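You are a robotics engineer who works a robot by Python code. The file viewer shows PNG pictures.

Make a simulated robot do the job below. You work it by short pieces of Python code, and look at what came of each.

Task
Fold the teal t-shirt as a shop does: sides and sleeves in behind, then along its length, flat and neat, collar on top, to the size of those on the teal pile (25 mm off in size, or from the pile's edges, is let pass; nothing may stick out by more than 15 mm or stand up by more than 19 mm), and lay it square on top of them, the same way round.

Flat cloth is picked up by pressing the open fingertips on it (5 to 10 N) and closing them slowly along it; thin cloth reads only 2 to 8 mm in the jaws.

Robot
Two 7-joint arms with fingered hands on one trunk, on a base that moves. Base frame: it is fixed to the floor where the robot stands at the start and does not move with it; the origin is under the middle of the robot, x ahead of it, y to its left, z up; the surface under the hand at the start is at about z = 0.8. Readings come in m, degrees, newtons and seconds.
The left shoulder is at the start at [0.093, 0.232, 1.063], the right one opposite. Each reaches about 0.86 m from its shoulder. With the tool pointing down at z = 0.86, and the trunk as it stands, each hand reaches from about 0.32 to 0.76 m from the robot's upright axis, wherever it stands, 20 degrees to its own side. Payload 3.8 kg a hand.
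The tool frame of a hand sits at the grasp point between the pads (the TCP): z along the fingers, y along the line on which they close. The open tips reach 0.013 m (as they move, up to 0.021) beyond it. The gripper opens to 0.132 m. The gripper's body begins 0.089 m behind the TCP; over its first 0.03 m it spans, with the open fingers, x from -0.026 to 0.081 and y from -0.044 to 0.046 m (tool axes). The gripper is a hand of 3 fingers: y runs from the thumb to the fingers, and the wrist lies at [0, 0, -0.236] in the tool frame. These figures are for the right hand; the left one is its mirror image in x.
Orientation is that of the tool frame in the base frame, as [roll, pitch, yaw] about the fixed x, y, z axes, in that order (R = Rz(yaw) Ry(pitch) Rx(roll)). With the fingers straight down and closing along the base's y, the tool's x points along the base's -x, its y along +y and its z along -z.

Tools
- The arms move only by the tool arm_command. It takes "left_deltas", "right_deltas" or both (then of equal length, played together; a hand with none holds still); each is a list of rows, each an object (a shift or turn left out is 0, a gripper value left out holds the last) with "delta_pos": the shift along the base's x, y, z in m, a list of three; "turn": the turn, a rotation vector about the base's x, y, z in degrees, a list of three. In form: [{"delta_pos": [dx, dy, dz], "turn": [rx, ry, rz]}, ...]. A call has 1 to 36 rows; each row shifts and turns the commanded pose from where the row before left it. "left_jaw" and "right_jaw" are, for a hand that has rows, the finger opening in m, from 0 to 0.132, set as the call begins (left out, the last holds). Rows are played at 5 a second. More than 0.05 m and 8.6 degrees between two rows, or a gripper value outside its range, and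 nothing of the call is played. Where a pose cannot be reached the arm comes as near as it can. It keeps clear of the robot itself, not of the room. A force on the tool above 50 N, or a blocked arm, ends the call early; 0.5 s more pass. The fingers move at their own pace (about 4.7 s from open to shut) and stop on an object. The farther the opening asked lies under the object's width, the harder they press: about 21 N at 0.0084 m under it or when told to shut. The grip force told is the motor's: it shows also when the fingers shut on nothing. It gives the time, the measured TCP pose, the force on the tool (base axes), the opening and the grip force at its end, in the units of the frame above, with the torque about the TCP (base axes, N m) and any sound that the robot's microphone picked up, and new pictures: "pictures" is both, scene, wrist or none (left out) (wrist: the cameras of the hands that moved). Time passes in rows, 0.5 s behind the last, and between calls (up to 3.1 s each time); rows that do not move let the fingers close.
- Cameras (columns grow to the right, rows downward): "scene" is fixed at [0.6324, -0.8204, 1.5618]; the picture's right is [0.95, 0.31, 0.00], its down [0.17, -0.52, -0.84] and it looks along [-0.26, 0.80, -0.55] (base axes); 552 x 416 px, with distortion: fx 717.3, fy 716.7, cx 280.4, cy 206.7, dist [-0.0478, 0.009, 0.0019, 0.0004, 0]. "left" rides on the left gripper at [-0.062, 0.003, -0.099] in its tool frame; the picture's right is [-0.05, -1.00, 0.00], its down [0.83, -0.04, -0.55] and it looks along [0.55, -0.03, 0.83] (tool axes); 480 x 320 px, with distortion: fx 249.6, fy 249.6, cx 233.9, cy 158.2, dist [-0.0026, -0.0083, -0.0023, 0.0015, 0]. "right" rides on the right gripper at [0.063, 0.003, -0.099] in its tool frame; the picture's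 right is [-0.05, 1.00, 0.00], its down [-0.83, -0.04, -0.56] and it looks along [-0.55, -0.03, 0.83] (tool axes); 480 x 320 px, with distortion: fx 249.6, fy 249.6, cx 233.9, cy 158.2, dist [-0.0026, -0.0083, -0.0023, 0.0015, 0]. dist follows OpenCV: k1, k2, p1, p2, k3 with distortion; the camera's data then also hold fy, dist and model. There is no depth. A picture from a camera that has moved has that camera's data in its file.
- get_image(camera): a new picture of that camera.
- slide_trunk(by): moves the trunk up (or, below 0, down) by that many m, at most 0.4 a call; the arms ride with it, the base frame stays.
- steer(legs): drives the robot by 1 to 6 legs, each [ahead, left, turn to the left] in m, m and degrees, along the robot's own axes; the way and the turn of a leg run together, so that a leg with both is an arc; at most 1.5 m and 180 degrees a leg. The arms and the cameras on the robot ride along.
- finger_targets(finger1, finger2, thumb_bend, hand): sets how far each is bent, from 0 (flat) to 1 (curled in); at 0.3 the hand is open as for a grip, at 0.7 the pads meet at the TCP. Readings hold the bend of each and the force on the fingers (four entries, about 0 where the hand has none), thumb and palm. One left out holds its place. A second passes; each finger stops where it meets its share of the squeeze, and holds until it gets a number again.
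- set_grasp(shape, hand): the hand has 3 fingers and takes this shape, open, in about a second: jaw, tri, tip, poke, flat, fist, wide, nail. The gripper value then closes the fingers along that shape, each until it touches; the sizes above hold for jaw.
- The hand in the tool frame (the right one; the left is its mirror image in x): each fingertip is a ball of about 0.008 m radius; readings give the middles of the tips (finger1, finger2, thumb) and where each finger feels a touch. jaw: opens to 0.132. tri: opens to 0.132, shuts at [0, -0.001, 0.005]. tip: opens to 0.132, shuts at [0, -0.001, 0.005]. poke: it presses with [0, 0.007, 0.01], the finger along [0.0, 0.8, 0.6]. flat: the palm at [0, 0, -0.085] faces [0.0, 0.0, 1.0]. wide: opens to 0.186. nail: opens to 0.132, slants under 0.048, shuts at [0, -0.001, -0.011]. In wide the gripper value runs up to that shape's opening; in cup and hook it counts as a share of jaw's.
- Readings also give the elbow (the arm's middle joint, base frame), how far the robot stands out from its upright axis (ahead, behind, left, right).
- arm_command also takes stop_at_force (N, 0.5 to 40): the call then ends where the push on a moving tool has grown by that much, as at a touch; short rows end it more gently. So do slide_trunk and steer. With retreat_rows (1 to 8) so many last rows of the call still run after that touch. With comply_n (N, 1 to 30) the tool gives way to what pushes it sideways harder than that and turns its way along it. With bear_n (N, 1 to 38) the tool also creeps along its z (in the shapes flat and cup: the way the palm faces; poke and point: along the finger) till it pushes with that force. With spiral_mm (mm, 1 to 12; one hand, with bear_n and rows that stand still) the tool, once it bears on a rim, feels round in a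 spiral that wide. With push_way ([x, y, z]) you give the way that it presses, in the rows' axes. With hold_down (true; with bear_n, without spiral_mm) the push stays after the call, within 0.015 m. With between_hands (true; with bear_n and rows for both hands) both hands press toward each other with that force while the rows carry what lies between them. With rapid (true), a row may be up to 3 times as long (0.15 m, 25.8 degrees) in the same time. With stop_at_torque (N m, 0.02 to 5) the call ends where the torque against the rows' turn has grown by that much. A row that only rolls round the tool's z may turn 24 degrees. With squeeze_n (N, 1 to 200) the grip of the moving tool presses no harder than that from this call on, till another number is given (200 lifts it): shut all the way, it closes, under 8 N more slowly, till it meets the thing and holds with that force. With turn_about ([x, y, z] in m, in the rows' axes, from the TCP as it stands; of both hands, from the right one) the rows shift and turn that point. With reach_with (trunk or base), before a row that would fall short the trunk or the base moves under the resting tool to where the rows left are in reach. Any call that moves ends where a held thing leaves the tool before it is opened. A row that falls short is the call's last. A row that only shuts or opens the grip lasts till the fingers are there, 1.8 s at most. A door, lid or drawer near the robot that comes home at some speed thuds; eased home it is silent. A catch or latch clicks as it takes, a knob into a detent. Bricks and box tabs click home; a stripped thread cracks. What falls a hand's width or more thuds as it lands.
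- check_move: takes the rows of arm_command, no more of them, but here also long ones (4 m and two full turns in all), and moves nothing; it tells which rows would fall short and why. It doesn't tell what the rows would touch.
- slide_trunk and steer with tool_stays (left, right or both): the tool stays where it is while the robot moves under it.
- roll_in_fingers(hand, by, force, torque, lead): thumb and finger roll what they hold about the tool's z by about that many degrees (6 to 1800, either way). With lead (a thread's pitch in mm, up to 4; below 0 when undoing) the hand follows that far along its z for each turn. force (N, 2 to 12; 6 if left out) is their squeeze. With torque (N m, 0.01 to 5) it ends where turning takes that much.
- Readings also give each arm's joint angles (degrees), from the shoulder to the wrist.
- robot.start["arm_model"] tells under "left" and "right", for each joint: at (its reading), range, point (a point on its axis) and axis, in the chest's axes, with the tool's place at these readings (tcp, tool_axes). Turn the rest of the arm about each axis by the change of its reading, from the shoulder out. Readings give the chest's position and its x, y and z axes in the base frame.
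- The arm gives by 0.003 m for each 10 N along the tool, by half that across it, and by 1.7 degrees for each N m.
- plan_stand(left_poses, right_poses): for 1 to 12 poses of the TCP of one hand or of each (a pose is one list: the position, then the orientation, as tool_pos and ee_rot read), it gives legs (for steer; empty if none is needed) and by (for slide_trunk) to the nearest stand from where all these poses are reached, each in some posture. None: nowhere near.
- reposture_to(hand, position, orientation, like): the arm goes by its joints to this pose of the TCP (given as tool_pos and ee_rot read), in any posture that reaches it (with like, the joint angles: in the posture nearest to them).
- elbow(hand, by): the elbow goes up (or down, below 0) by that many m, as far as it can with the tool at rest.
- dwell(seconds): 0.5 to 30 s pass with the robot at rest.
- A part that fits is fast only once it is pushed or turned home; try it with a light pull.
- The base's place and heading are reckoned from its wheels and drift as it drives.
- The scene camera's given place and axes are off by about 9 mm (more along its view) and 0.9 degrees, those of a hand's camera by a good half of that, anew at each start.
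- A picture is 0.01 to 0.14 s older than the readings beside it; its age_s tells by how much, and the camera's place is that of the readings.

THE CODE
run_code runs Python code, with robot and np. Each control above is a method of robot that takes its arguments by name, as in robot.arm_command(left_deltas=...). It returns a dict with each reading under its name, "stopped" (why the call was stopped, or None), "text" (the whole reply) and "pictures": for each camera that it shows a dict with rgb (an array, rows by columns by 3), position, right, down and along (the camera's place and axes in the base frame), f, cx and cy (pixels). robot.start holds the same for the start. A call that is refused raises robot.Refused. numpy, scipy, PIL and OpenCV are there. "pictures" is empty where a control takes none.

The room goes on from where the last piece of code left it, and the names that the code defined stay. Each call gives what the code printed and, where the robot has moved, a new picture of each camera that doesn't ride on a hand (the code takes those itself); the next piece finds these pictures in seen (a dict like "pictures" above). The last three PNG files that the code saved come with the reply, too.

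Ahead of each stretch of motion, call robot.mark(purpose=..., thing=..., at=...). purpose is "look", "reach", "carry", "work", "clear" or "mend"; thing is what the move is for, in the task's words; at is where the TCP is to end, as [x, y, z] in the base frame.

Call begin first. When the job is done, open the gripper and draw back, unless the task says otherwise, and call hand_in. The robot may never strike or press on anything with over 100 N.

Request:
begin()

```text
The code runs in /workdir/runs/start0.
t: 0.0
left_tool_pos: [0.5424, 0.2556, 1.0024]
left_ee_rot: [180.0, 0.5, -179.7]
left_contact_force: [0.0, 0.0, 0.0]
left_ft_torque: [0.0, 0.0, 0.0]
left_opening: 0.132
left_finger_force: 0.1
left_shape: jaw
left_bend: [0.3, 0.3, 0.3]
left_finger forces: [0.0, 0.0, 0.0, 0.1, 0.1, 0.1]
left_fingertips: [[-0.0126, 0.0746, 0.0052], [0.0125, 0.0738, 0.0048], [-0.0002, -0.075, 0.0043]]
left_joint angles: [137.5, 75.8, -88.4, 89.7, -68.5, 97.6, -45.9]
left_elbow: [0.3101, 0.4381, 1.1868]
right_tool_pos: [0.4712, -0.1929, 1.0025]
right_ee_rot: [-180.0, 0.2, 179.6]
right_contact_force: [0.0, 0.0, 0.0]
right_ft_torque: [0.0, 0.0, 0.0]
right_opening: 0.132
right_finger_force: 0.1
right_shape: jaw
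right_bend: [0.3, 0.3, 0.3]
right_finger forces: [0.0, 0.1, 0.1, 0.0, 0.1, 0.0]
right_fingertips: [[0.0125, 0.0735, 0.0052], [-0.0121, 0.0741, 0.0052], [-0.0006, -0.0752, 0.0038]]
right_joint angles: [135.1, 75.8, -78.9, 106.5, 114.3, -98.3, -27.3]
right_elbow: [0.3099, -0.44, 1.183]
trunk travel left (down, up): [-0.351, 0.131]
robot x, y, heading: [0.0008, -0.0008, 0.1]
stands out: [0.63, 0.28, 0.51, 0.51]
chest position: [0.0467, 0.0001, 1.0498]
chest axes: [[0.8745, 0.0, -0.485], [0.0, 1.0, 0.0], [0.485, 0.0, 0.8745]]
at 0 s; pictures: scene
```

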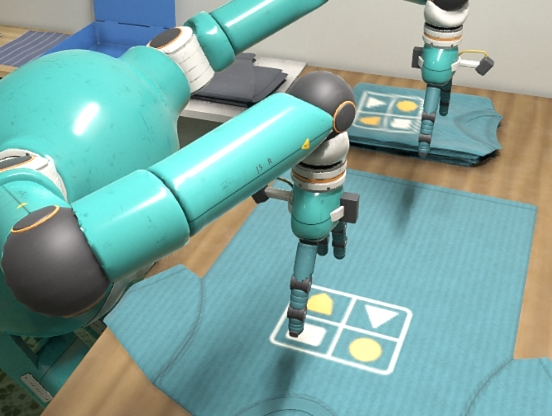

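```python
import numpy as np, cv2
from PIL import Image
print(robot.start.keys())
print(robot.start['arm_model'])
P0={}
for c in ['scene','left','right']:
    r=robot.get_image(camera=c)
    p=r['pictures'][c]
    P0[c]=p
    print(c,{k:v for k,v in p.items() if k!='rgb'})
    Image.fromarray(p['rgb']).resize((p['rgb'].shape[1]*2,p['rgb'].shape[0]*2),Image.LANCZOS).save(f'{c}0.png')
print(r['text'])
```

```text
dict_keys(['stopped', 'text', 't', 'left_tool_pos', 'left_ee_rot', 'left_contact_force', 'left_ft_torque', 'left_opening', 'left_finger_force', 'left_shape', 'left_bend', 'left_finger forces', 'left_fingertips', 'left_joint angles', 'left_elbow', 'right_tool_pos', 'right_ee_rot', 'right_contact_force', 'right_ft_torque', 'right_opening', 'right_finger_force', 'right_shape', 'right_bend', 'right_finger forces', 'right_fingertips', 'right_joint angles', 'right_elbow', 'trunk travel left (down, up)', 'robot x, y, heading', 'stands out', 'chest position', 'chest axes', 'pictures', 'arm_model'])
{'left': {'at': [137.46, 75.81, -88.38, 89.73, -68.47, 97.63, -45.95], 'range': [[-66.0, 170.0], [-23.0, 147.0], [-147.0, 147.0], [2.0, 144.0], [-164.0, 164.0], [-115.0, 115.0], [-172.0, 172.0]], 'point': [[0.02, 0.1739, 0.0], [0.0338, 0.2324, 0.0338], [0.0678, 0.3004, 0.0937], [0.1637, 0.4385, 0.2471], [0.2272, 0.394, 0.3099], [0.3401, 0.2553, 0.4047], [0.3672, 0.2554, 0.3568]], 'axis': [[0.0, -0.9553, -0.2955], [-0.7369, -0.1998, 0.6459], [-0.3521, -0.7022, -0.6189], [0.7529, 0.1804, -0.6329], [-0.5577, 0.6855, -0.4681], [0.6013, 0.7224, 0.3414], [-0.4931, -0.0007, 0.87]], 'slides': [False, False, False, False, False, False, False], 'tcp': [0.4566, 0.2555, 0.1991], 'tool_axes': [[-0.87, -0.0053, -0.4931], [-0.0049, 1.0, -0.002], [0.4931, 0.0007, -0.87]]}, 'right': {'at': [135.14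, 75.82, -78.89, 106.55, 114.29, -98.3, -27.28], 'range': [[-66.0, 170.0], [-23.0, 147.0], [-147.0, 147.0], [2.0, 144.0], [-164.0, 164.0], [-115.0, 115.0], [-172.0, 172.0]], 'point': [[0.02, -0.1739, 0.0], [0.0344, -0.2326, 0.0333], [0.0699, -0.301, 0.0918], [0.1662, -0.4396, 0.2445], [0.212, -0.3703, 0.2997], [0.2789, -0.1931, 0.3708], [0.3058, -0.1931, 0.3228]], 'axis': [[0.0, -0.9553, 0.2955], [0.7089, -0.2084, -0.6739], [0.3672, -0.7066, 0.6049], [-0.8116, 0.0742, 0.5794], [0.3309, 0.8758, 0.3514], [0.7727, -0.4653, 0.4319], [0.4882, 0.0008, -0.8727]], 'slides': [False, False, False, False, False, False, False], 'tcp': [0.3943, -0.1929, 0.1645], 'tool_axes': [[-0.8727, 0.0078, -0.4882], [0.0064, 1.0, 0.0045], [0.4882, 0.0008, -0.8727]]}}
scene {'position': array([ 0.6324, -0.8204,  1.5618]), 'right': array([0.9522, 0.3056, 0.    ]), 'down': array([ 0.1681, -0.5237, -0.8351]), 'along': array([-0.2552,  0.7952, -0.55  ]), 'f': 717.3, 'cx': 280.4, 'cy': 206.7, 'fy': 716.7, 'dist': array([-0.0478,  0.009 ,  0.0019,  0.0004,  0.    ]), 'model': 'radial', 'age_s': 0.083}
left {'position': array([0.6046, 0.2586, 1.1018]), 'right': array([ 5.620e-02, -9.985e-01,  4.000e-04]), 'down': array([-0.8359, -0.0468,  0.5469]), 'along': array([-0.546 , -0.0311, -0.8372]), 'f': 249.6, 'cx': 233.9, 'cy': 158.2, 'fy': 249.6, 'dist': array([-0.0026, -0.0083, -0.0023,  0.0015,  0.    ]), 'model': 'radial', 'age_s': 0.028}
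right {'position': array([ 0.4085, -0.1883,  1.1003]), 'right': array([6.060e-02, 9.981e-01, 4.000e-04]), 'down': array([ 0.8278, -0.0505,  0.5587]), 'along': array([ 0.5578, -0.0335, -0.8293]), 'f': 249.6, 'cx': 233.9, 'cy': 158.2, 'fy': 249.6, 'dist': array([-0.0026, -0.0083, -0.0023,  0.0015,  0.    ]), 'model': 'radial', 'age_s': 0.019}
taken
at 0 s; pictures: scene0.png, left0.png, right0.png
```

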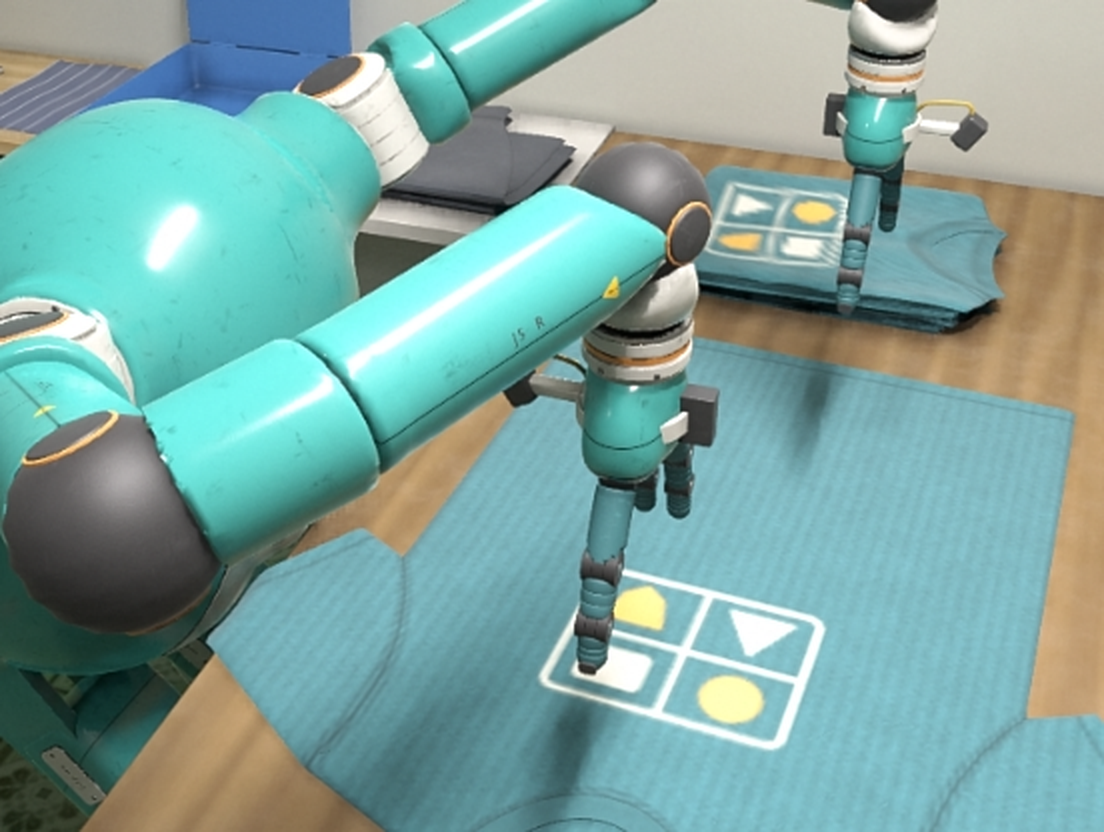

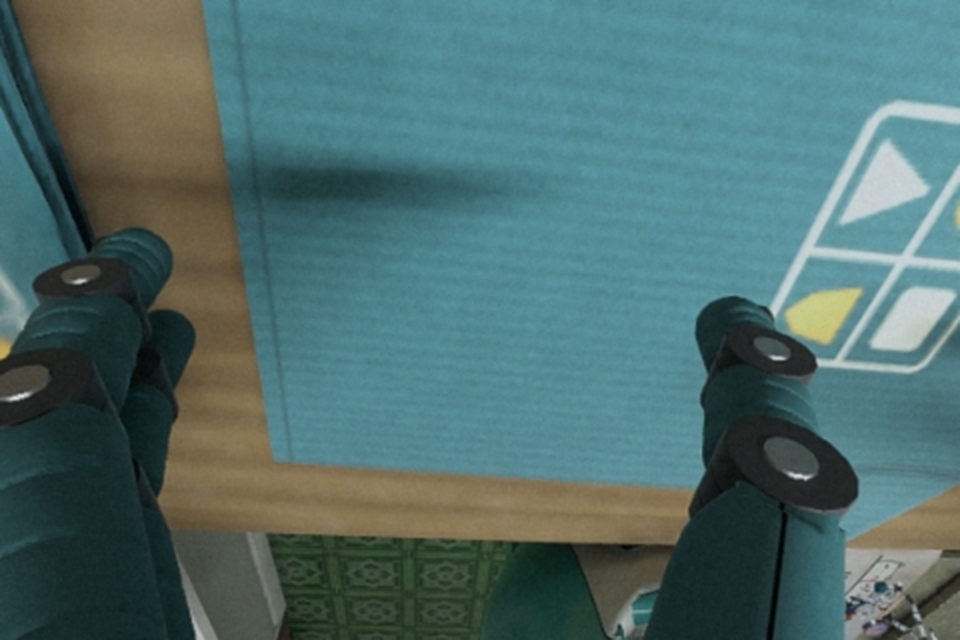

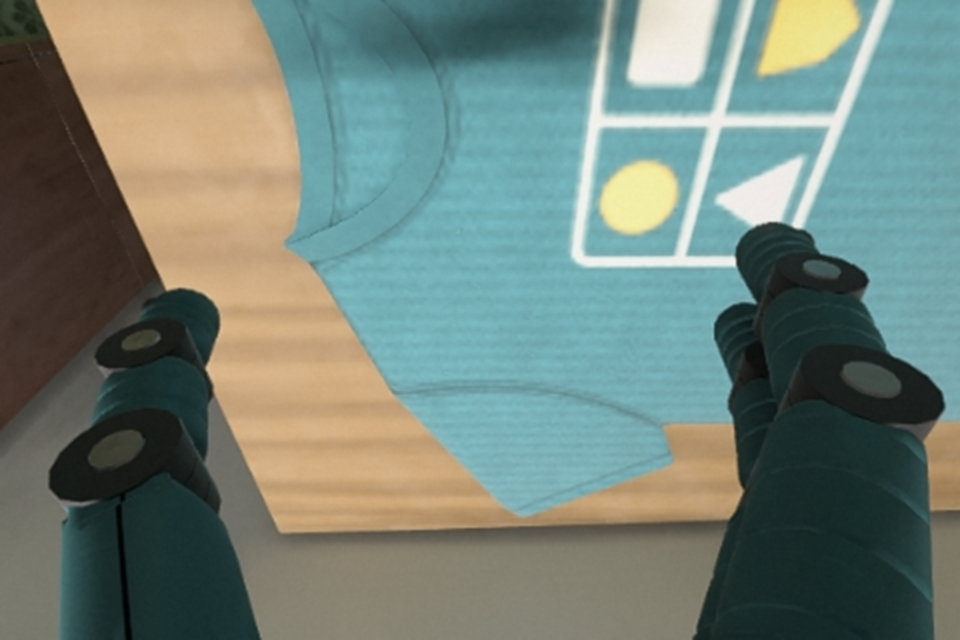

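```python
def cam_R(p): return np.array([p['right'],p['down'],p['along']],float)
def K(p): return np.array([[p['f'],0,p['cx']],[0,p.get('fy',p['f']),p['cy']],[0,0,1.]])
def proj(p,X):
    X=np.atleast_2d(np.array(X,float)); C=(X-np.array(p['position']))@cam_R(p).T
    z=C[:,2]; x=C[:,0]/z; y=C[:,1]/z
    k1,k2,p1,p2,k3=p['dist']; r2=x*x+y*y; f=1+k1*r2+k2*r2*r2+k3*r2**3
    xd=x*f+2*p1*x*y+p2*(r2+2*x*x); yd=y*f+p1*(r2+2*y*y)+2*p2*x*y
    uv=np.stack([p['f']*xd+p['cx'],p.get('fy',p['f'])*yd+p['cy']],1)
    uv[(z<0.01)|(r2>3)]=-1e4
    return uv
def ray(p,uv):
    uv=np.array(uv,float).reshape(-1,1,2)
    n=cv2.undistortPoints(uv,K(p),np.array(p['dist'],float)).reshape(-1,2)
    return np.c_[n,np.ones(len(n))]@cam_R(p)
def bp(p,uv,z=0.8):
    d=ray(p,uv); o=np.array(p['position']); t=(z-o[2])/d[:,2]
    return o+d*t[:,None]
def ortho(p,z=0.8,xr=(0.15,1.1),yr=(-0.6,0.85),s=800,grid=True):
    # up = +x, left = +y
    H=int((xr[1]-xr[0])*s); W=int((yr[1]-yr[0])*s)
    xs=xr[1]-(np.arange(H)+.5)/s; ys=yr[1]-(np.arange(W)+.5)/s
    XX,YY=np.meshgrid(xs,ys,indexing='ij')
    uv=proj(p,np.stack([XX.ravel(),YY.ravel(),np.full(XX.size,z)],1)).astype(np.float32)
    im=cv2.remap(p['rgb'],uv[:,0].reshape(H,W),uv[:,1].reshape(H,W),cv2.INTER_CUBIC)
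    if grid: im=addgrid(im,xr,yr,s)
    return im
def addgrid(im,xr,yr,s,step=0.1):
    im=im.copy(); ov=im.copy(); H,W=im.shape[:2]
    for x in np.arange(np.ceil(xr[0]/step)*step,xr[1],step):
        r=int(round((xr[1]-x)*s)); cv2.line(ov,(0,r),(W,r),(255,255,0),1); cv2.putText(im,f'{x:.2f}',(2,r-2),0,0.4,(255,60,60),1);cv2.putText(ov,f'{x:.2f}',(2,r-2),0,0.4,(255,60,60),1)
    for y in np.arange(np.ceil(yr[0]/step)*step,yr[1],step):
        c=int(round((yr[1]-y)*s)); cv2.line(ov,(c,0),(c,H),(255,255,0),1); cv2.putText(im,f'{y:.2f}',(c+2,12),0,0.4,(255,60,60),1);cv2.putText(ov,f'{y:.2f}',(c+2,12),0,0.4,(255,60,60),1)
    return cv2.addWeighted(ov,0.4,im,0.6,0)
def save(im,n,k=1):
    I=Image.fromarray(im)
    if k!=1: I=I.resize((int(im.shape[1]*k),int(im.shape[0]*k)),Image.LANCZOS)
    I.save(n)
for c in P0: save(ortho(P0[c]),f'o_{c}.png')
```

```text
at 0 s; pictures: o_scene.png, o_left.png, o_right.png
```

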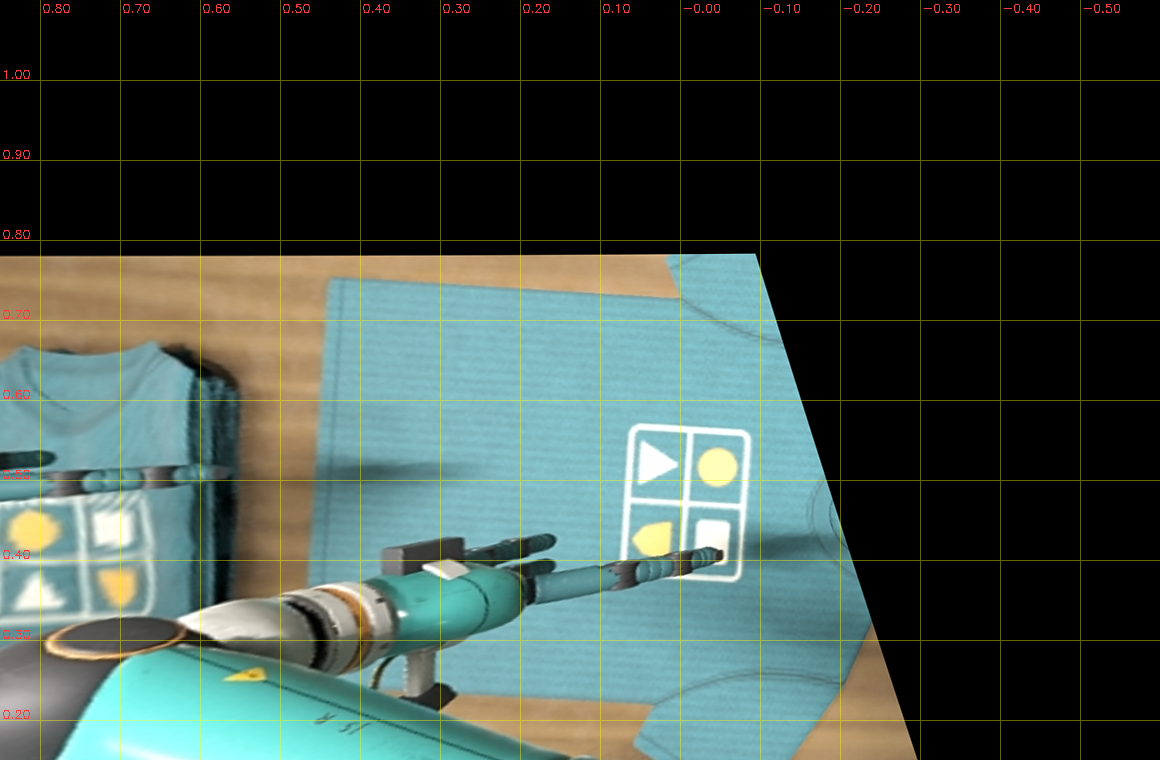

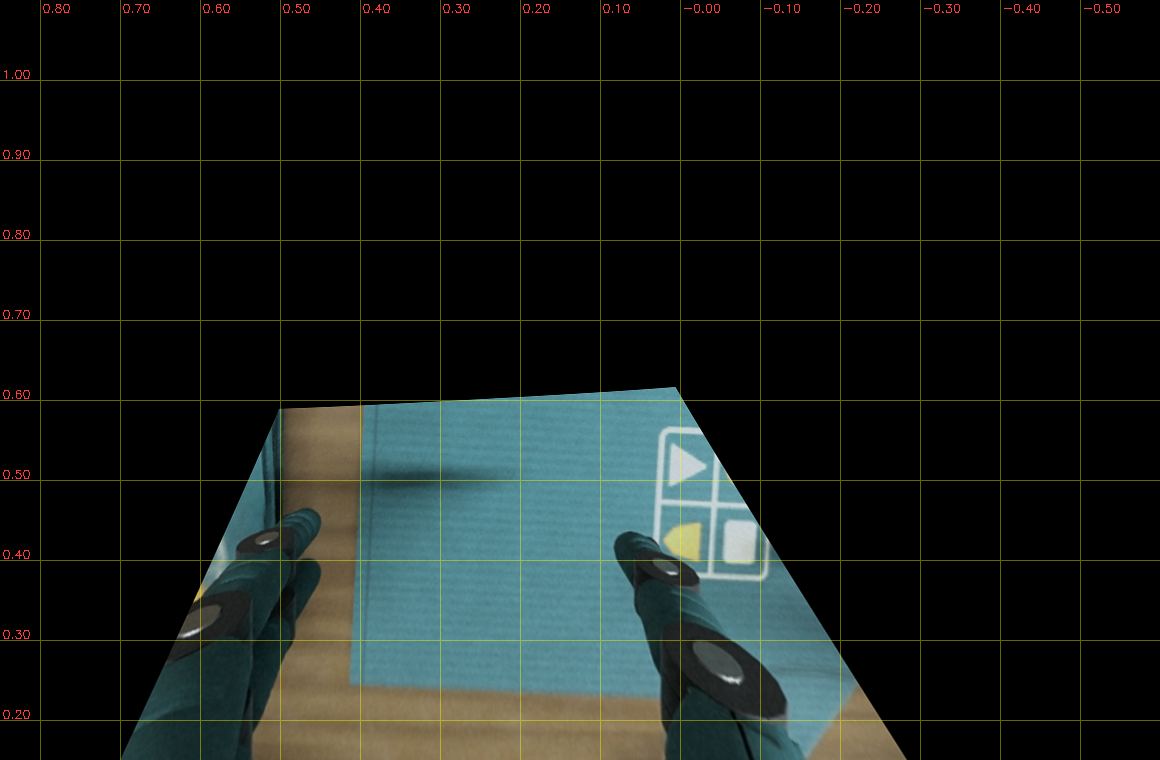

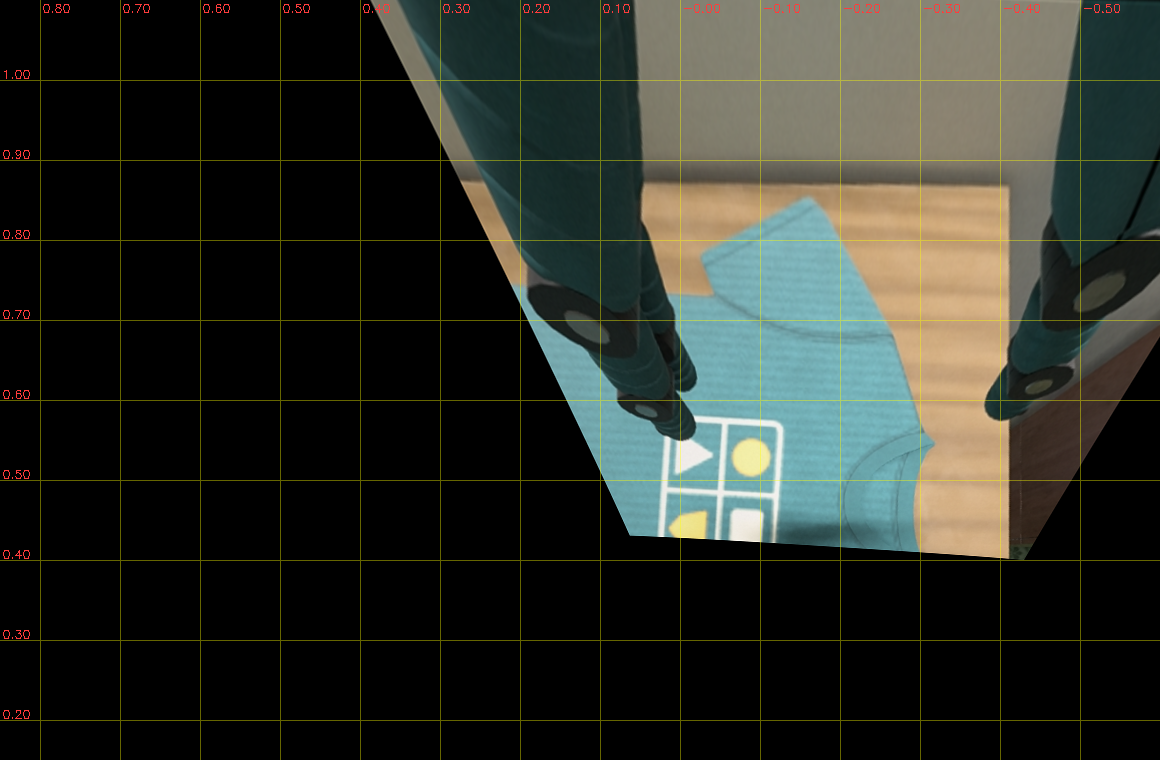

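```python
def avg_img(c,n=6):
    ims=[]; 
    for i in range(n):
        p=robot.get_image(camera=c)['pictures'][c]; ims.append(p['rgb'].astype(float))
    p=dict(p); p['rgb']=np.clip(np.mean(ims,0)+.5,0,255).astype(np.uint8); return p
def crop(p,x0,y0,x1,y1,k,name,step=10,gamma=1.0):
    im=p['rgb'][y0:y1,x0:x1]
    if gamma!=1: im=(255*(im/255.)**gamma).astype(np.uint8)
    im=cv2.resize(im,None,fx=k,fy=k,interpolation=cv2.INTER_CUBIC)
    H,W=im.shape[:2]
    for x in range((x0+step-1)//step*step,x1,step):
        c=int((x-x0+.5)*k); cv2.line(im,(c,0),(c,8),(255,0,0),1); cv2.line(im,(c,H-8),(c,H),(255,0,0),1)
        if x%(2*step)==0: cv2.putText(im,str(x),(c-12,20),0,0.4,(255,0,0),1)
    for y in range((y0+step-1)//step*step,y1,step):
        r=int((y-y0+.5)*k); cv2.line(im,(0,r),(8,r),(255,0,0),1); cv2.line(im,(W-8,r),(W,r),(255,0,0),1)
        if y%(2*step)==0: cv2.putText(im,str(y),(10,r+4),0,0.4,(255,0,0),1)
    Image.fromarray(im).save(name)
for c in P0: P0[c]=avg_img(c,4)
crop(P0['scene'],330,60,530,190,6,'a.png')
crop(P0['scene'],250,260,430,390,6,'b.png')
crop(P0['left'],0,0,160,260,4,'c.png',gamma=0.7)
print(robot.get_image(camera='scene').keys())
```

```text
dict_keys(['stopped', 'text', 'taken', 'pictures'])
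at 0 s; pictures: a.png, b.png, c.png
```

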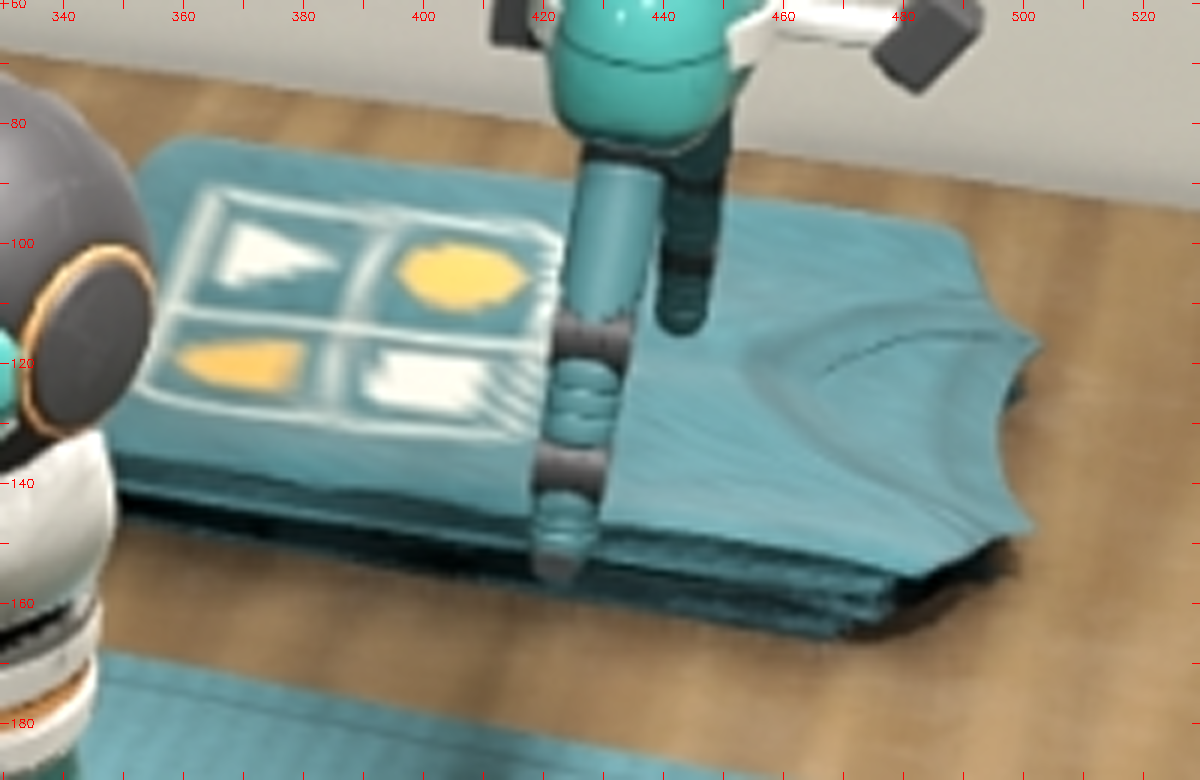

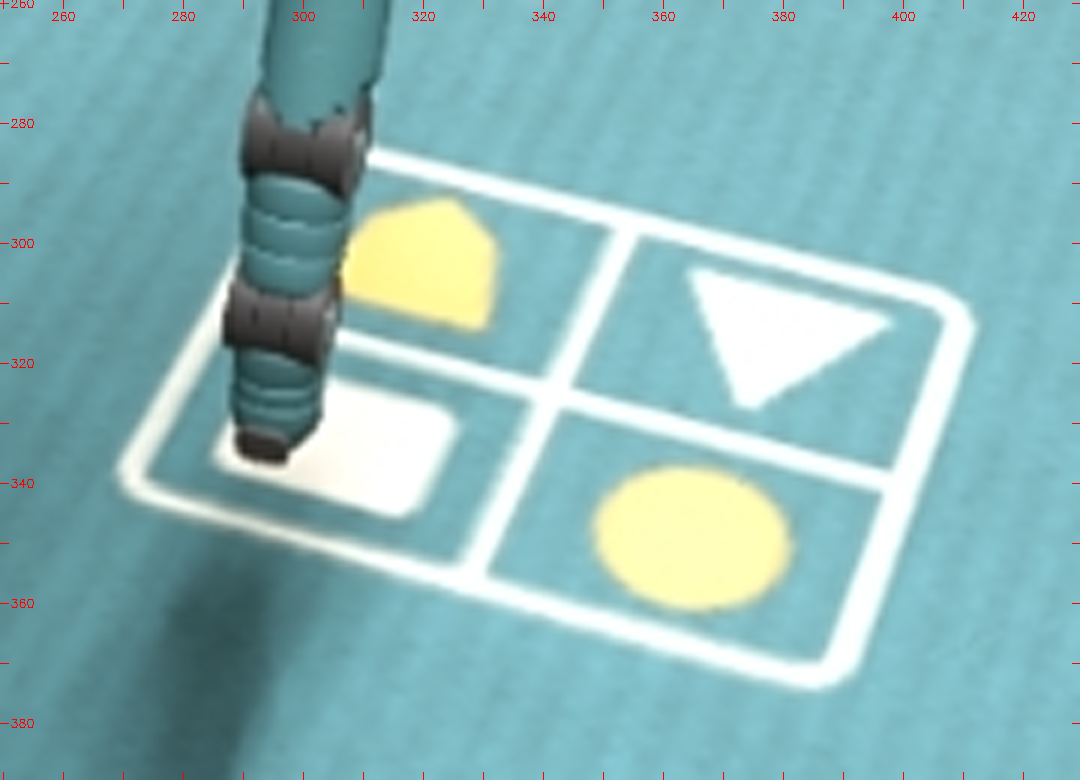

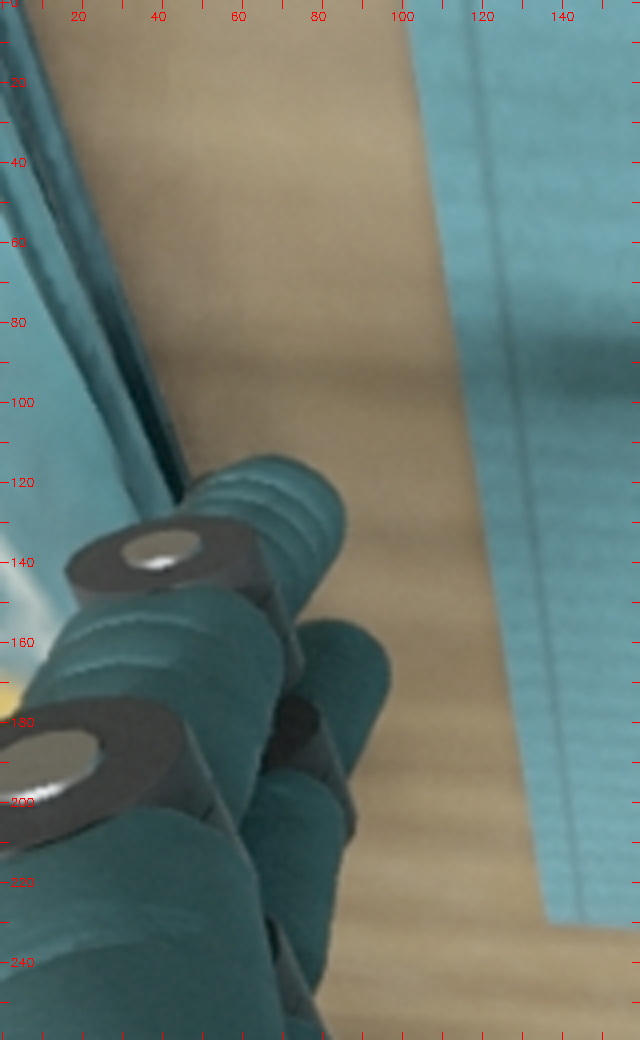

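```python
crop(P0['left'],330,30,480,290,4,'a.png')
crop(P0['right'],120,0,460,280,3,'b.png')
crop(P0['scene'],90,160,552,416,2.5,'c.png')
```

```text
at 0 s; pictures: a.png, b.png, c.png
```

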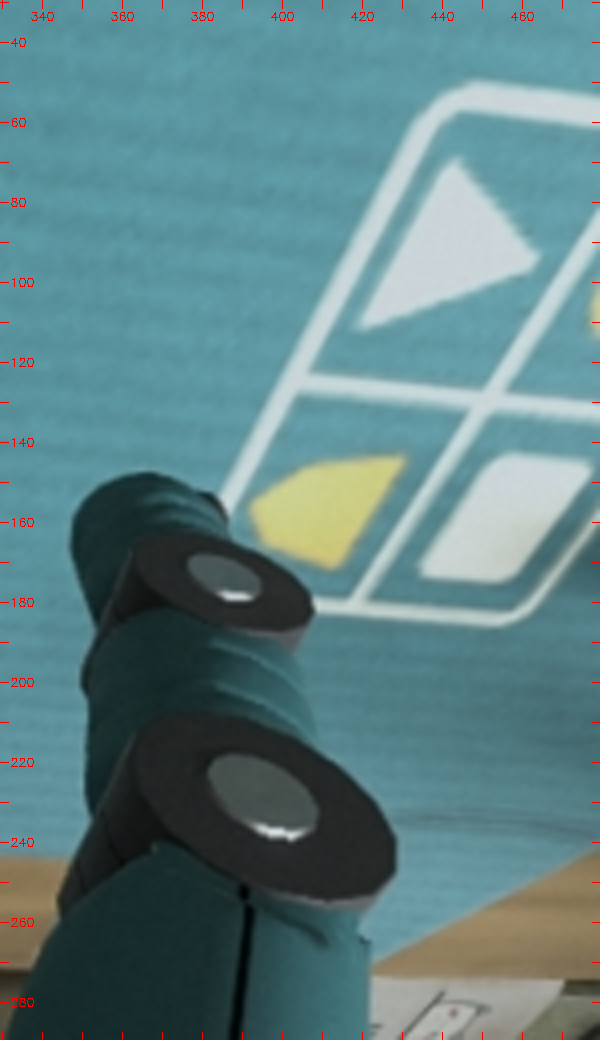

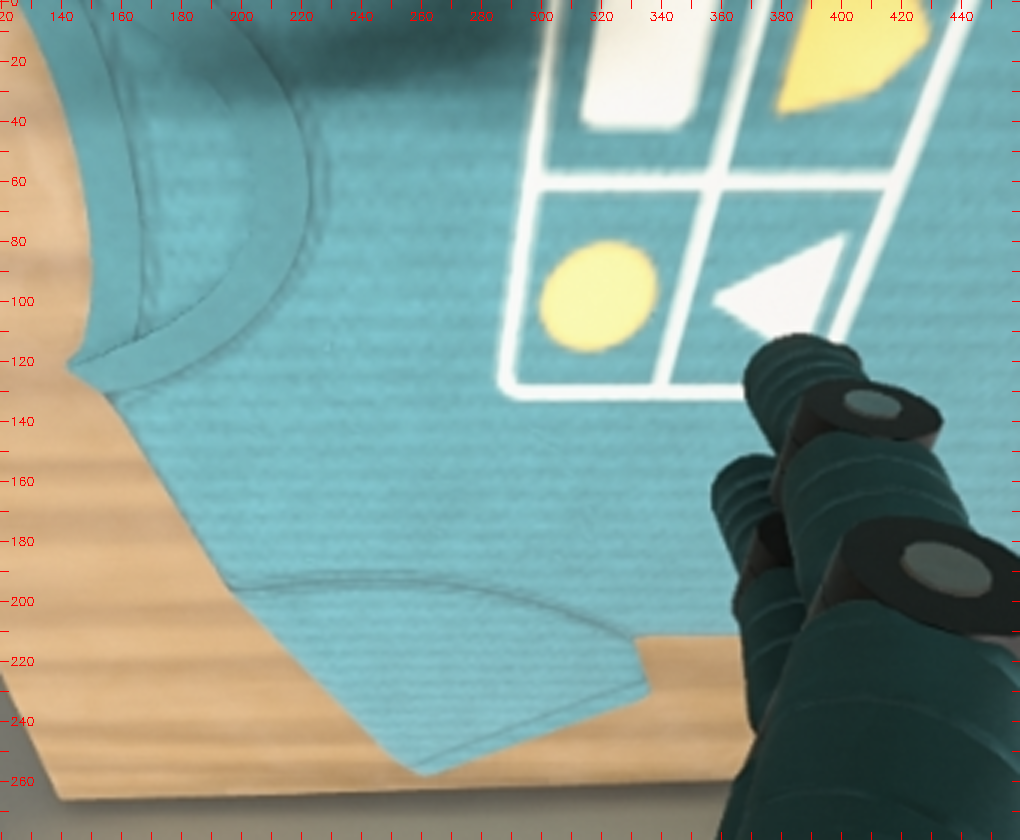

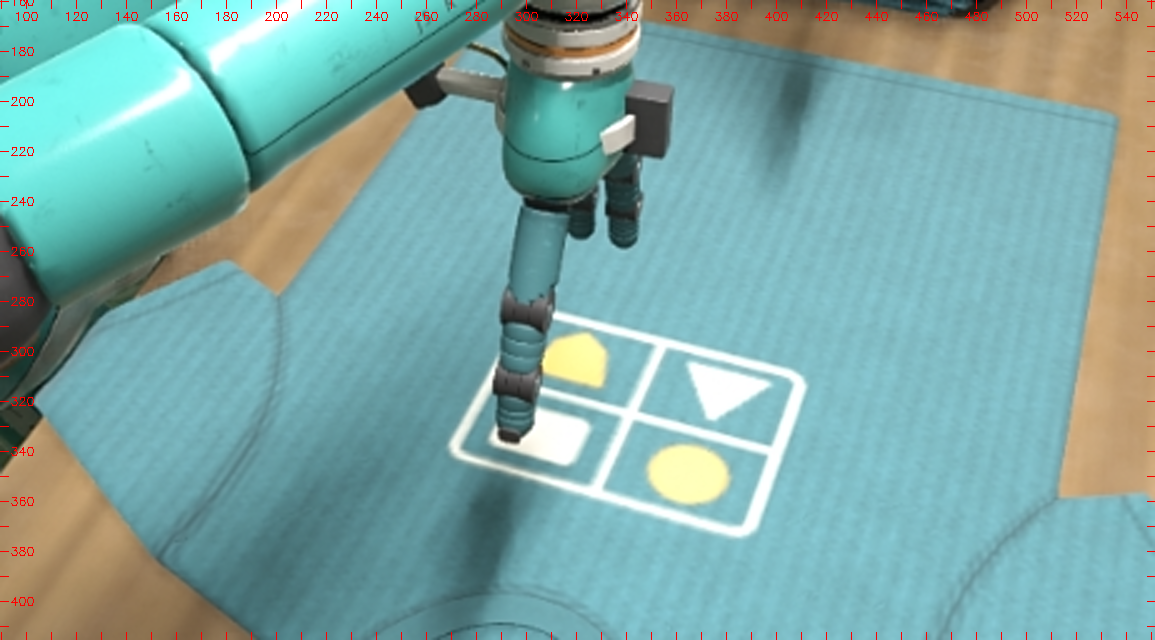

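```python
from scipy.spatial.transform import Rotation as Rot
from scipy.optimize import least_squares
def Rm(rpy): return Rot.from_euler('xyz',rpy,degrees=True).as_matrix()
S=robot.start
def tips(S,h): return np.array(S[h+'_tool_pos'])+np.array(S[h+'_fingertips'])@Rm(S[h+'_ee_rot']).T
obs={'cross':{'scene':(341.2,325.7),'left':(450.8,130),'right':(357.5,60.2)},
'Them':{'scene':(354.5,296.5),'left':(403.8,125),'right':(418.5,60.2)},
'Tcol':{'scene':(327.8,356.5),'right':(297.2,60.2)},
'Tfar':{'scene':(400,340.3),'right':(339.2,130.2)},
'circ':{'scene':(364.8,349.2),'right':(318.8,98.2)},
'tt':{'scene':(374.2,328.2),'left':(465,94.3),'right':(356.5,99.2)},
'tn':{'scene':(364.3,304),'left':(418.5,112.3),'right':(402.5,76.8)},
'tf':{'scene':(398.8,313.2),'left':(443.8,68.3)},
'pent':{'scene':(331,314.8),'left':(431.3,143.5),'right':(378.5,38.2)},
'pit':{'scene':(512.5,358.7),'right':(331.2,211.8)}}
for h in ['left','right']:
    print(h,tips(S,h),proj(P0['scene'],tips(S,h)),proj(P0[h],tips(S,h)))
def corr(p,d):
    # d: rotation (deg) & shift (m), both in the camera's own axes
    q=dict(p); R=cam_R(p); R2=Rot.from_rotvec(np.radians(d[:3])).as_matrix()@R
    q['right'],q['down'],q['along']=R2; q['position']=np.array(p['position'])+np.array(d[3:6])@R
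    return q
cams=['scene','left','right']; names=list(obs)
tl,tr=tips(S,'left'),tips(S,'right')
fo=[('scene',tr[0],(321.7,250)),('scene',tr[1],(338.5,253)),('scene',tr[2],(295,329.5)),('scene',tl[2],(422.5,151.5)),('scene',tl[0],(442.7,111))]
def res(v):
    C={c:corr(P0[c],v[6*i:6*i+6]) for i,c in enumerate(cams)}; z=v[18]; r=[]
    for j,n in enumerate(names):
        X=[v[19+2*j],v[20+2*j],z]
        for c,uv in obs[n].items(): r+=list((proj(C[c],X)[0]-uv)/0.7)
    for c,X,uv in fo: r+=list((proj(C[c],X)[0]-uv)/2.5)
    r+=list(v[0:3]/0.6)+list(v[3:6]/np.array([.006,.006,.01]))
    for i in (1,2): r+=list(v[6*i:6*i+3]/0.45)+list(v[6*i+3:6*i+6]/.004)
    r.append((z-0.8)/0.02)
    return np.array(r)
v0=np.r_[np.zeros(18),0.8,np.concatenate([bp(P0['scene'],obs[n]['scene'])[0,:2] for n in names])]
so=least_squares(res,v0,x_scale=np.r_[np.tile([1,1,1,.01,.01,.01],3),np.full(len(v0)-18,.01)])
np.set_printoptions(precision=4,suppress=True,linewidth=150)
print(so.cost,so.x[:18].reshape(3,6),so.x[18]); print(dict(zip(names,so.x[19:].reshape(-1,2)))); print(so.fun.round(1))
```

```text
left [[0.55465412 0.33026519 0.99731015]
 [0.52955612 0.32933376 0.9974911 ]
 [0.54303021 0.18060227 0.99810191]] [[439.80415522 124.02738298]
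 [425.32124356 122.13774393]
 [420.43128082 163.35382944]] [[ 69.71794561 116.51693987]
 [ 86.37064104 162.67502992]
 [385.11644566 154.74768003]]
right [[ 0.45923165 -0.11931465  0.9972564 ]
 [ 0.48383509 -0.11888641  0.99734227]
 [ 0.47128826 -0.26810245  0.99870212]] [[319.2132461  265.77675067]
 [338.1064246  269.19881812]
 [294.35300023 346.24285893]] [[395.0630547  115.26149842]
 [381.28414893 160.66261607]
 [ 79.36253688 156.4354863 ]]
11.241167252094113 [[ 0.856   0.1206  0.2766 -0.0003  0.0064 -0.0003]
 [-0.2497 -0.5811  0.0764  0.0017 -0.0032 -0.0038]
 [ 0.2139 -0.2943  0.1195  0.0041 -0.0028 -0.0061]] 0.8055962610492647
{'cross': array([ 0.4783, -0.0456]), 'Them': array([0.4823, 0.0236]), 'Tcol': array([ 0.475 , -0.1144]), 'Tfar': array([ 0.5679, -0.0503]), 'circ': array([ 0.522 , -0.0837]), 'tt': array([ 0.5263, -0.0366]), 'tn': array([0.5006, 0.0116]), 'tf': array([0.5553, 0.0069]), 'pent': array([ 0.4569, -0.028 ]), 'pit': array([ 0.7268, -0.0358])}
[ 0.6 -0.6  1.1  0.1  0.5 -0.6  0.3  0.2 -0.8 -0.5 -0.7 -0.5 -0.3  0.4  0.3  0.2  0.4  0.6  0.3 -0.5 -0.3  0.2  0.2  0.3  0.1  0.1  0.1  0.7  0.2
  0.6  0.2 -0.  -0.1 -0.3 -0.2 -0.4 -0.   0.3 -0.2 -0.1 -0.3 -0.3  0.  -0.2 -0.1  0.1 -0.6 -0.6 -0.4  1.1 -0.4  0.1  0.4  0.3  0.2 -0.   0.  -0.9
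 -0.2 -0.3  1.4  0.2  0.5 -0.   1.1 -0.  -0.6 -1.3  0.2  0.4 -0.8 -1.   0.5 -0.7  0.3  1.  -0.7 -1.5  0.3]
at 0 s; pictures: none, as the robot has not moved
```

```python
CAL={c:so.x[6*i:6*i+6].copy() for i,c in enumerate(cams)}
def cc(p,c): return corr(p,CAL[c])
C0={c:cc(P0[c],c) for c in cams}
ZT=0.805
for n,c,uv in [('hem far','scene',(536,205.5)),('hem near','left',(136,230)),('pit near','scene',(201,277.5)),('pit far','right',(331.2,211.8)),
  ('sleeve near low','scene',(181,263.5)),('sleeve near tip','scene',(104,320)),('shoulder near','scene',(153,383)),('shoulder far','right',(196.5,196)),
  ('sleeve far tip','right',(261,258)),('sleeve far low','right',(336,230)),('collar far tip','right',(141.5,122.5)),('collar base far','right',(155,131)),('collar back mid','right',(148,62)),('collar seam','right',(223,62)),
  ('table corner','right',(139.5,266)),('table near','left',(150,267)),('table near2','left',(450,274)),('hem mid','left',(101,0)),
  ('pile base L1','left',(5,0)),('pile base L2','left',(46,118)),('pile base S1','scene',(349,146)),('pile base S2','scene',(467,166)),('table left edge','scene',(440,82)),('table left edge2','scene',(528,94))]:
    print(n,bp(C0[c],uv,ZT)[0])
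for z in (0.83,0.84,0.85,0.86):
    print(z); print(bp(C0['scene'],[(360,82.5),(488,97.5),(503,117),(501.5,147.5),(484,155.5),(420,146),(350,136),(352,87)],z)[:,:2].T)
    print(' left',bp(C0['left'],[(0,52),(33,127)],z)[:,:2].ravel())
    print(' print',bp(C0['scene'],[(365,91),(352,124),(418,131.5),(421,98),(387,114)],z)[:,:2].T)
xr=(0.05,0.95); yr=(-0.5,1.0)
o=[ortho(C0[c],ZT,xr,yr,800,False).astype(float) for c in cams]
m=[(x.sum(2)>0)[...,None] for x in o]
save(addgrid((sum(o)/np.maximum(sum(m),1)).astype(np.uint8),xr,yr,800),'a.png')
save(ortho(C0['scene'],0.845,(0.2,0.8),(0.4,1.0),1400),'b.png')
```

```text
hem far [0.7484 0.3826 0.805 ]
hem near [0.2576 0.4043 0.805 ]
pit near [ 0.2338 -0.0082  0.805 ]
pit far [ 0.7256 -0.0354  0.805 ]
sleeve near low [0.1877 0.0148 0.805 ]
sleeve near tip [ 0.1337 -0.1468  0.805 ]
shoulder near [ 0.2603 -0.2363  0.805 ]
shoulder far [ 0.676  -0.2586  0.805 ]
sleeve far tip [ 0.8495 -0.1538  0.805 ]
sleeve far low [ 0.7734 -0.019   0.805 ]
collar far tip [ 0.542  -0.3127  0.805 ]
collar base far [ 0.5555 -0.2979  0.805 ]
collar back mid [ 0.4671 -0.2851  0.805 ]
collar seam [ 0.4721 -0.1992  0.805 ]
table corner [ 0.8628 -0.4035  0.805 ]
table near [0.15   0.3931 0.805 ]
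table near2 [ 0.1534 -0.2266  0.805 ]
hem mid [0.5987 0.3887 0.805 ]
pile base L1 [0.5939 0.4873 0.805 ]
pile base L2 [0.4641 0.4884 0.805 ]
pile base S1 [0.3605 0.4921 0.805 ]
pile base S2 [0.6091 0.4879 0.805 ]
table left edge [0.5017 0.8862 0.805 ]
table left edge2 [0.7169 0.8863 0.805 ]
0.83
[[0.3215 0.6248 0.6647 0.6704 0.6386 0.5089 0.3615 0.309 ]
 [0.7632 0.7783 0.6865 0.543  0.4975 0.495  0.491  0.7317]]
 left [0.5483 0.4922 0.4634 0.489 ]
 print [[0.3435 0.353  0.495  0.4757 0.4161]
 [0.7196 0.5455 0.557  0.7242 0.6173]]
0.84
[[0.3258 0.625  0.6643 0.6699 0.6385 0.5106 0.3652 0.3135]
 [0.7414 0.7562 0.6657 0.5242 0.4793 0.4769 0.4729 0.7103]]
 left [0.5505 0.4836 0.4688 0.4805]
 print [[0.3474 0.3568 0.4969 0.4779 0.4191]
 [0.6984 0.5266 0.5379 0.7029 0.5974]]
0.85
[[0.3301 0.6251 0.6639 0.6694 0.6384 0.5123 0.369  0.3179]
 [0.7195 0.7342 0.6449 0.5054 0.4611 0.4587 0.4548 0.6889]]
 left [0.5527 0.475  0.4741 0.472 ]
 print [[0.3514 0.3607 0.4988 0.4801 0.4221]
 [0.6771 0.5078 0.5189 0.6816 0.5776]]
0.86
[[0.3343 0.6252 0.6634 0.6689 0.6384 0.514  0.3727 0.3224]
 [0.6977 0.7121 0.6241 0.4865 0.443  0.4406 0.4367 0.6675]]
 left [0.555  0.4664 0.4795 0.4635]
 print [[0.3554 0.3645 0.5007 0.4822 0.4251]
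 [0.6559 0.4889 0.4999 0.6603 0.5578]]
at 0 s; pictures: a.png, b.png
```

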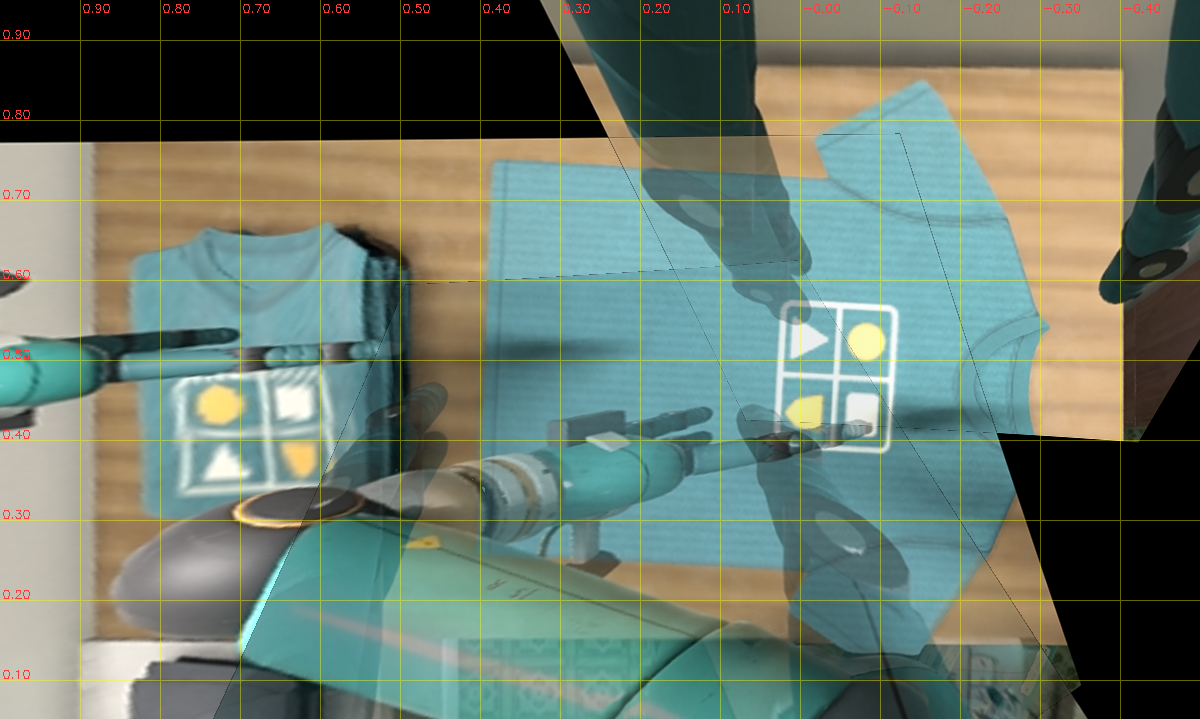

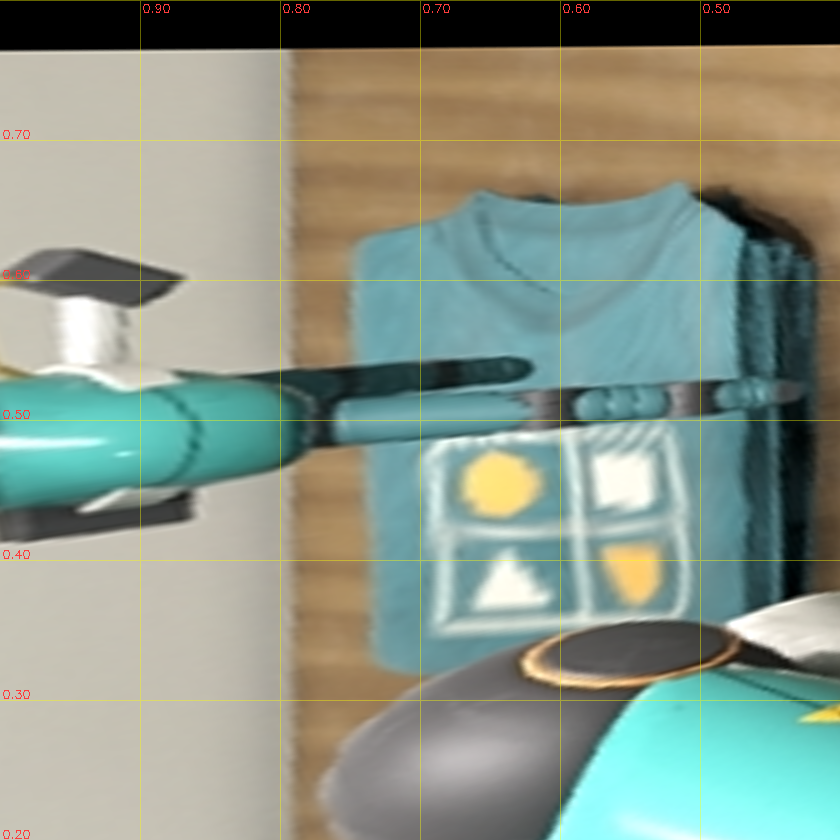

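```python
crop(P0['scene'],0,0,330,200,3.5,'a.png',gamma=0.8)
crop(P0['left'],60,240,480,320,2.8,'b.png',gamma=0.6)
crop(P0['scene'],0,230,200,416,4,'c.png',gamma=0.6)
for z in (0.7,0.75,0.8,0.85):
    print(z,bp(C0['scene'],[(306,62),(180,108),(228,113),(250,55)],z)[:,:2].ravel(), bp(C0['left'],[(133,268),(143,305),(124,268)],z)[:,:2].ravel())
```

```text
0.7 [ 0.0771  1.1412 -0.1543  0.7359 -0.0216  0.7483 -0.103   1.1395] [-0.0191  0.4873 -0.214   0.4875 -0.0206  0.5116]
0.75 [ 0.1096  1.0265 -0.1083  0.6448  0.0166  0.6565 -0.06    1.0249] [ 0.0589  0.4588 -0.1119  0.4589  0.0575  0.4801]
0.8 [ 0.142   0.9118 -0.0623  0.5538  0.0548  0.5648 -0.017   0.9103] [ 0.1368  0.4302 -0.0098  0.4304  0.1357  0.4485]
0.85 [ 0.1745  0.7971 -0.0164  0.4627  0.0931  0.473   0.0259  0.7957] [0.2147 0.4017 0.0923 0.4018 0.2138 0.417 ]
at 0 s; pictures: a.png, b.png, c.png
```

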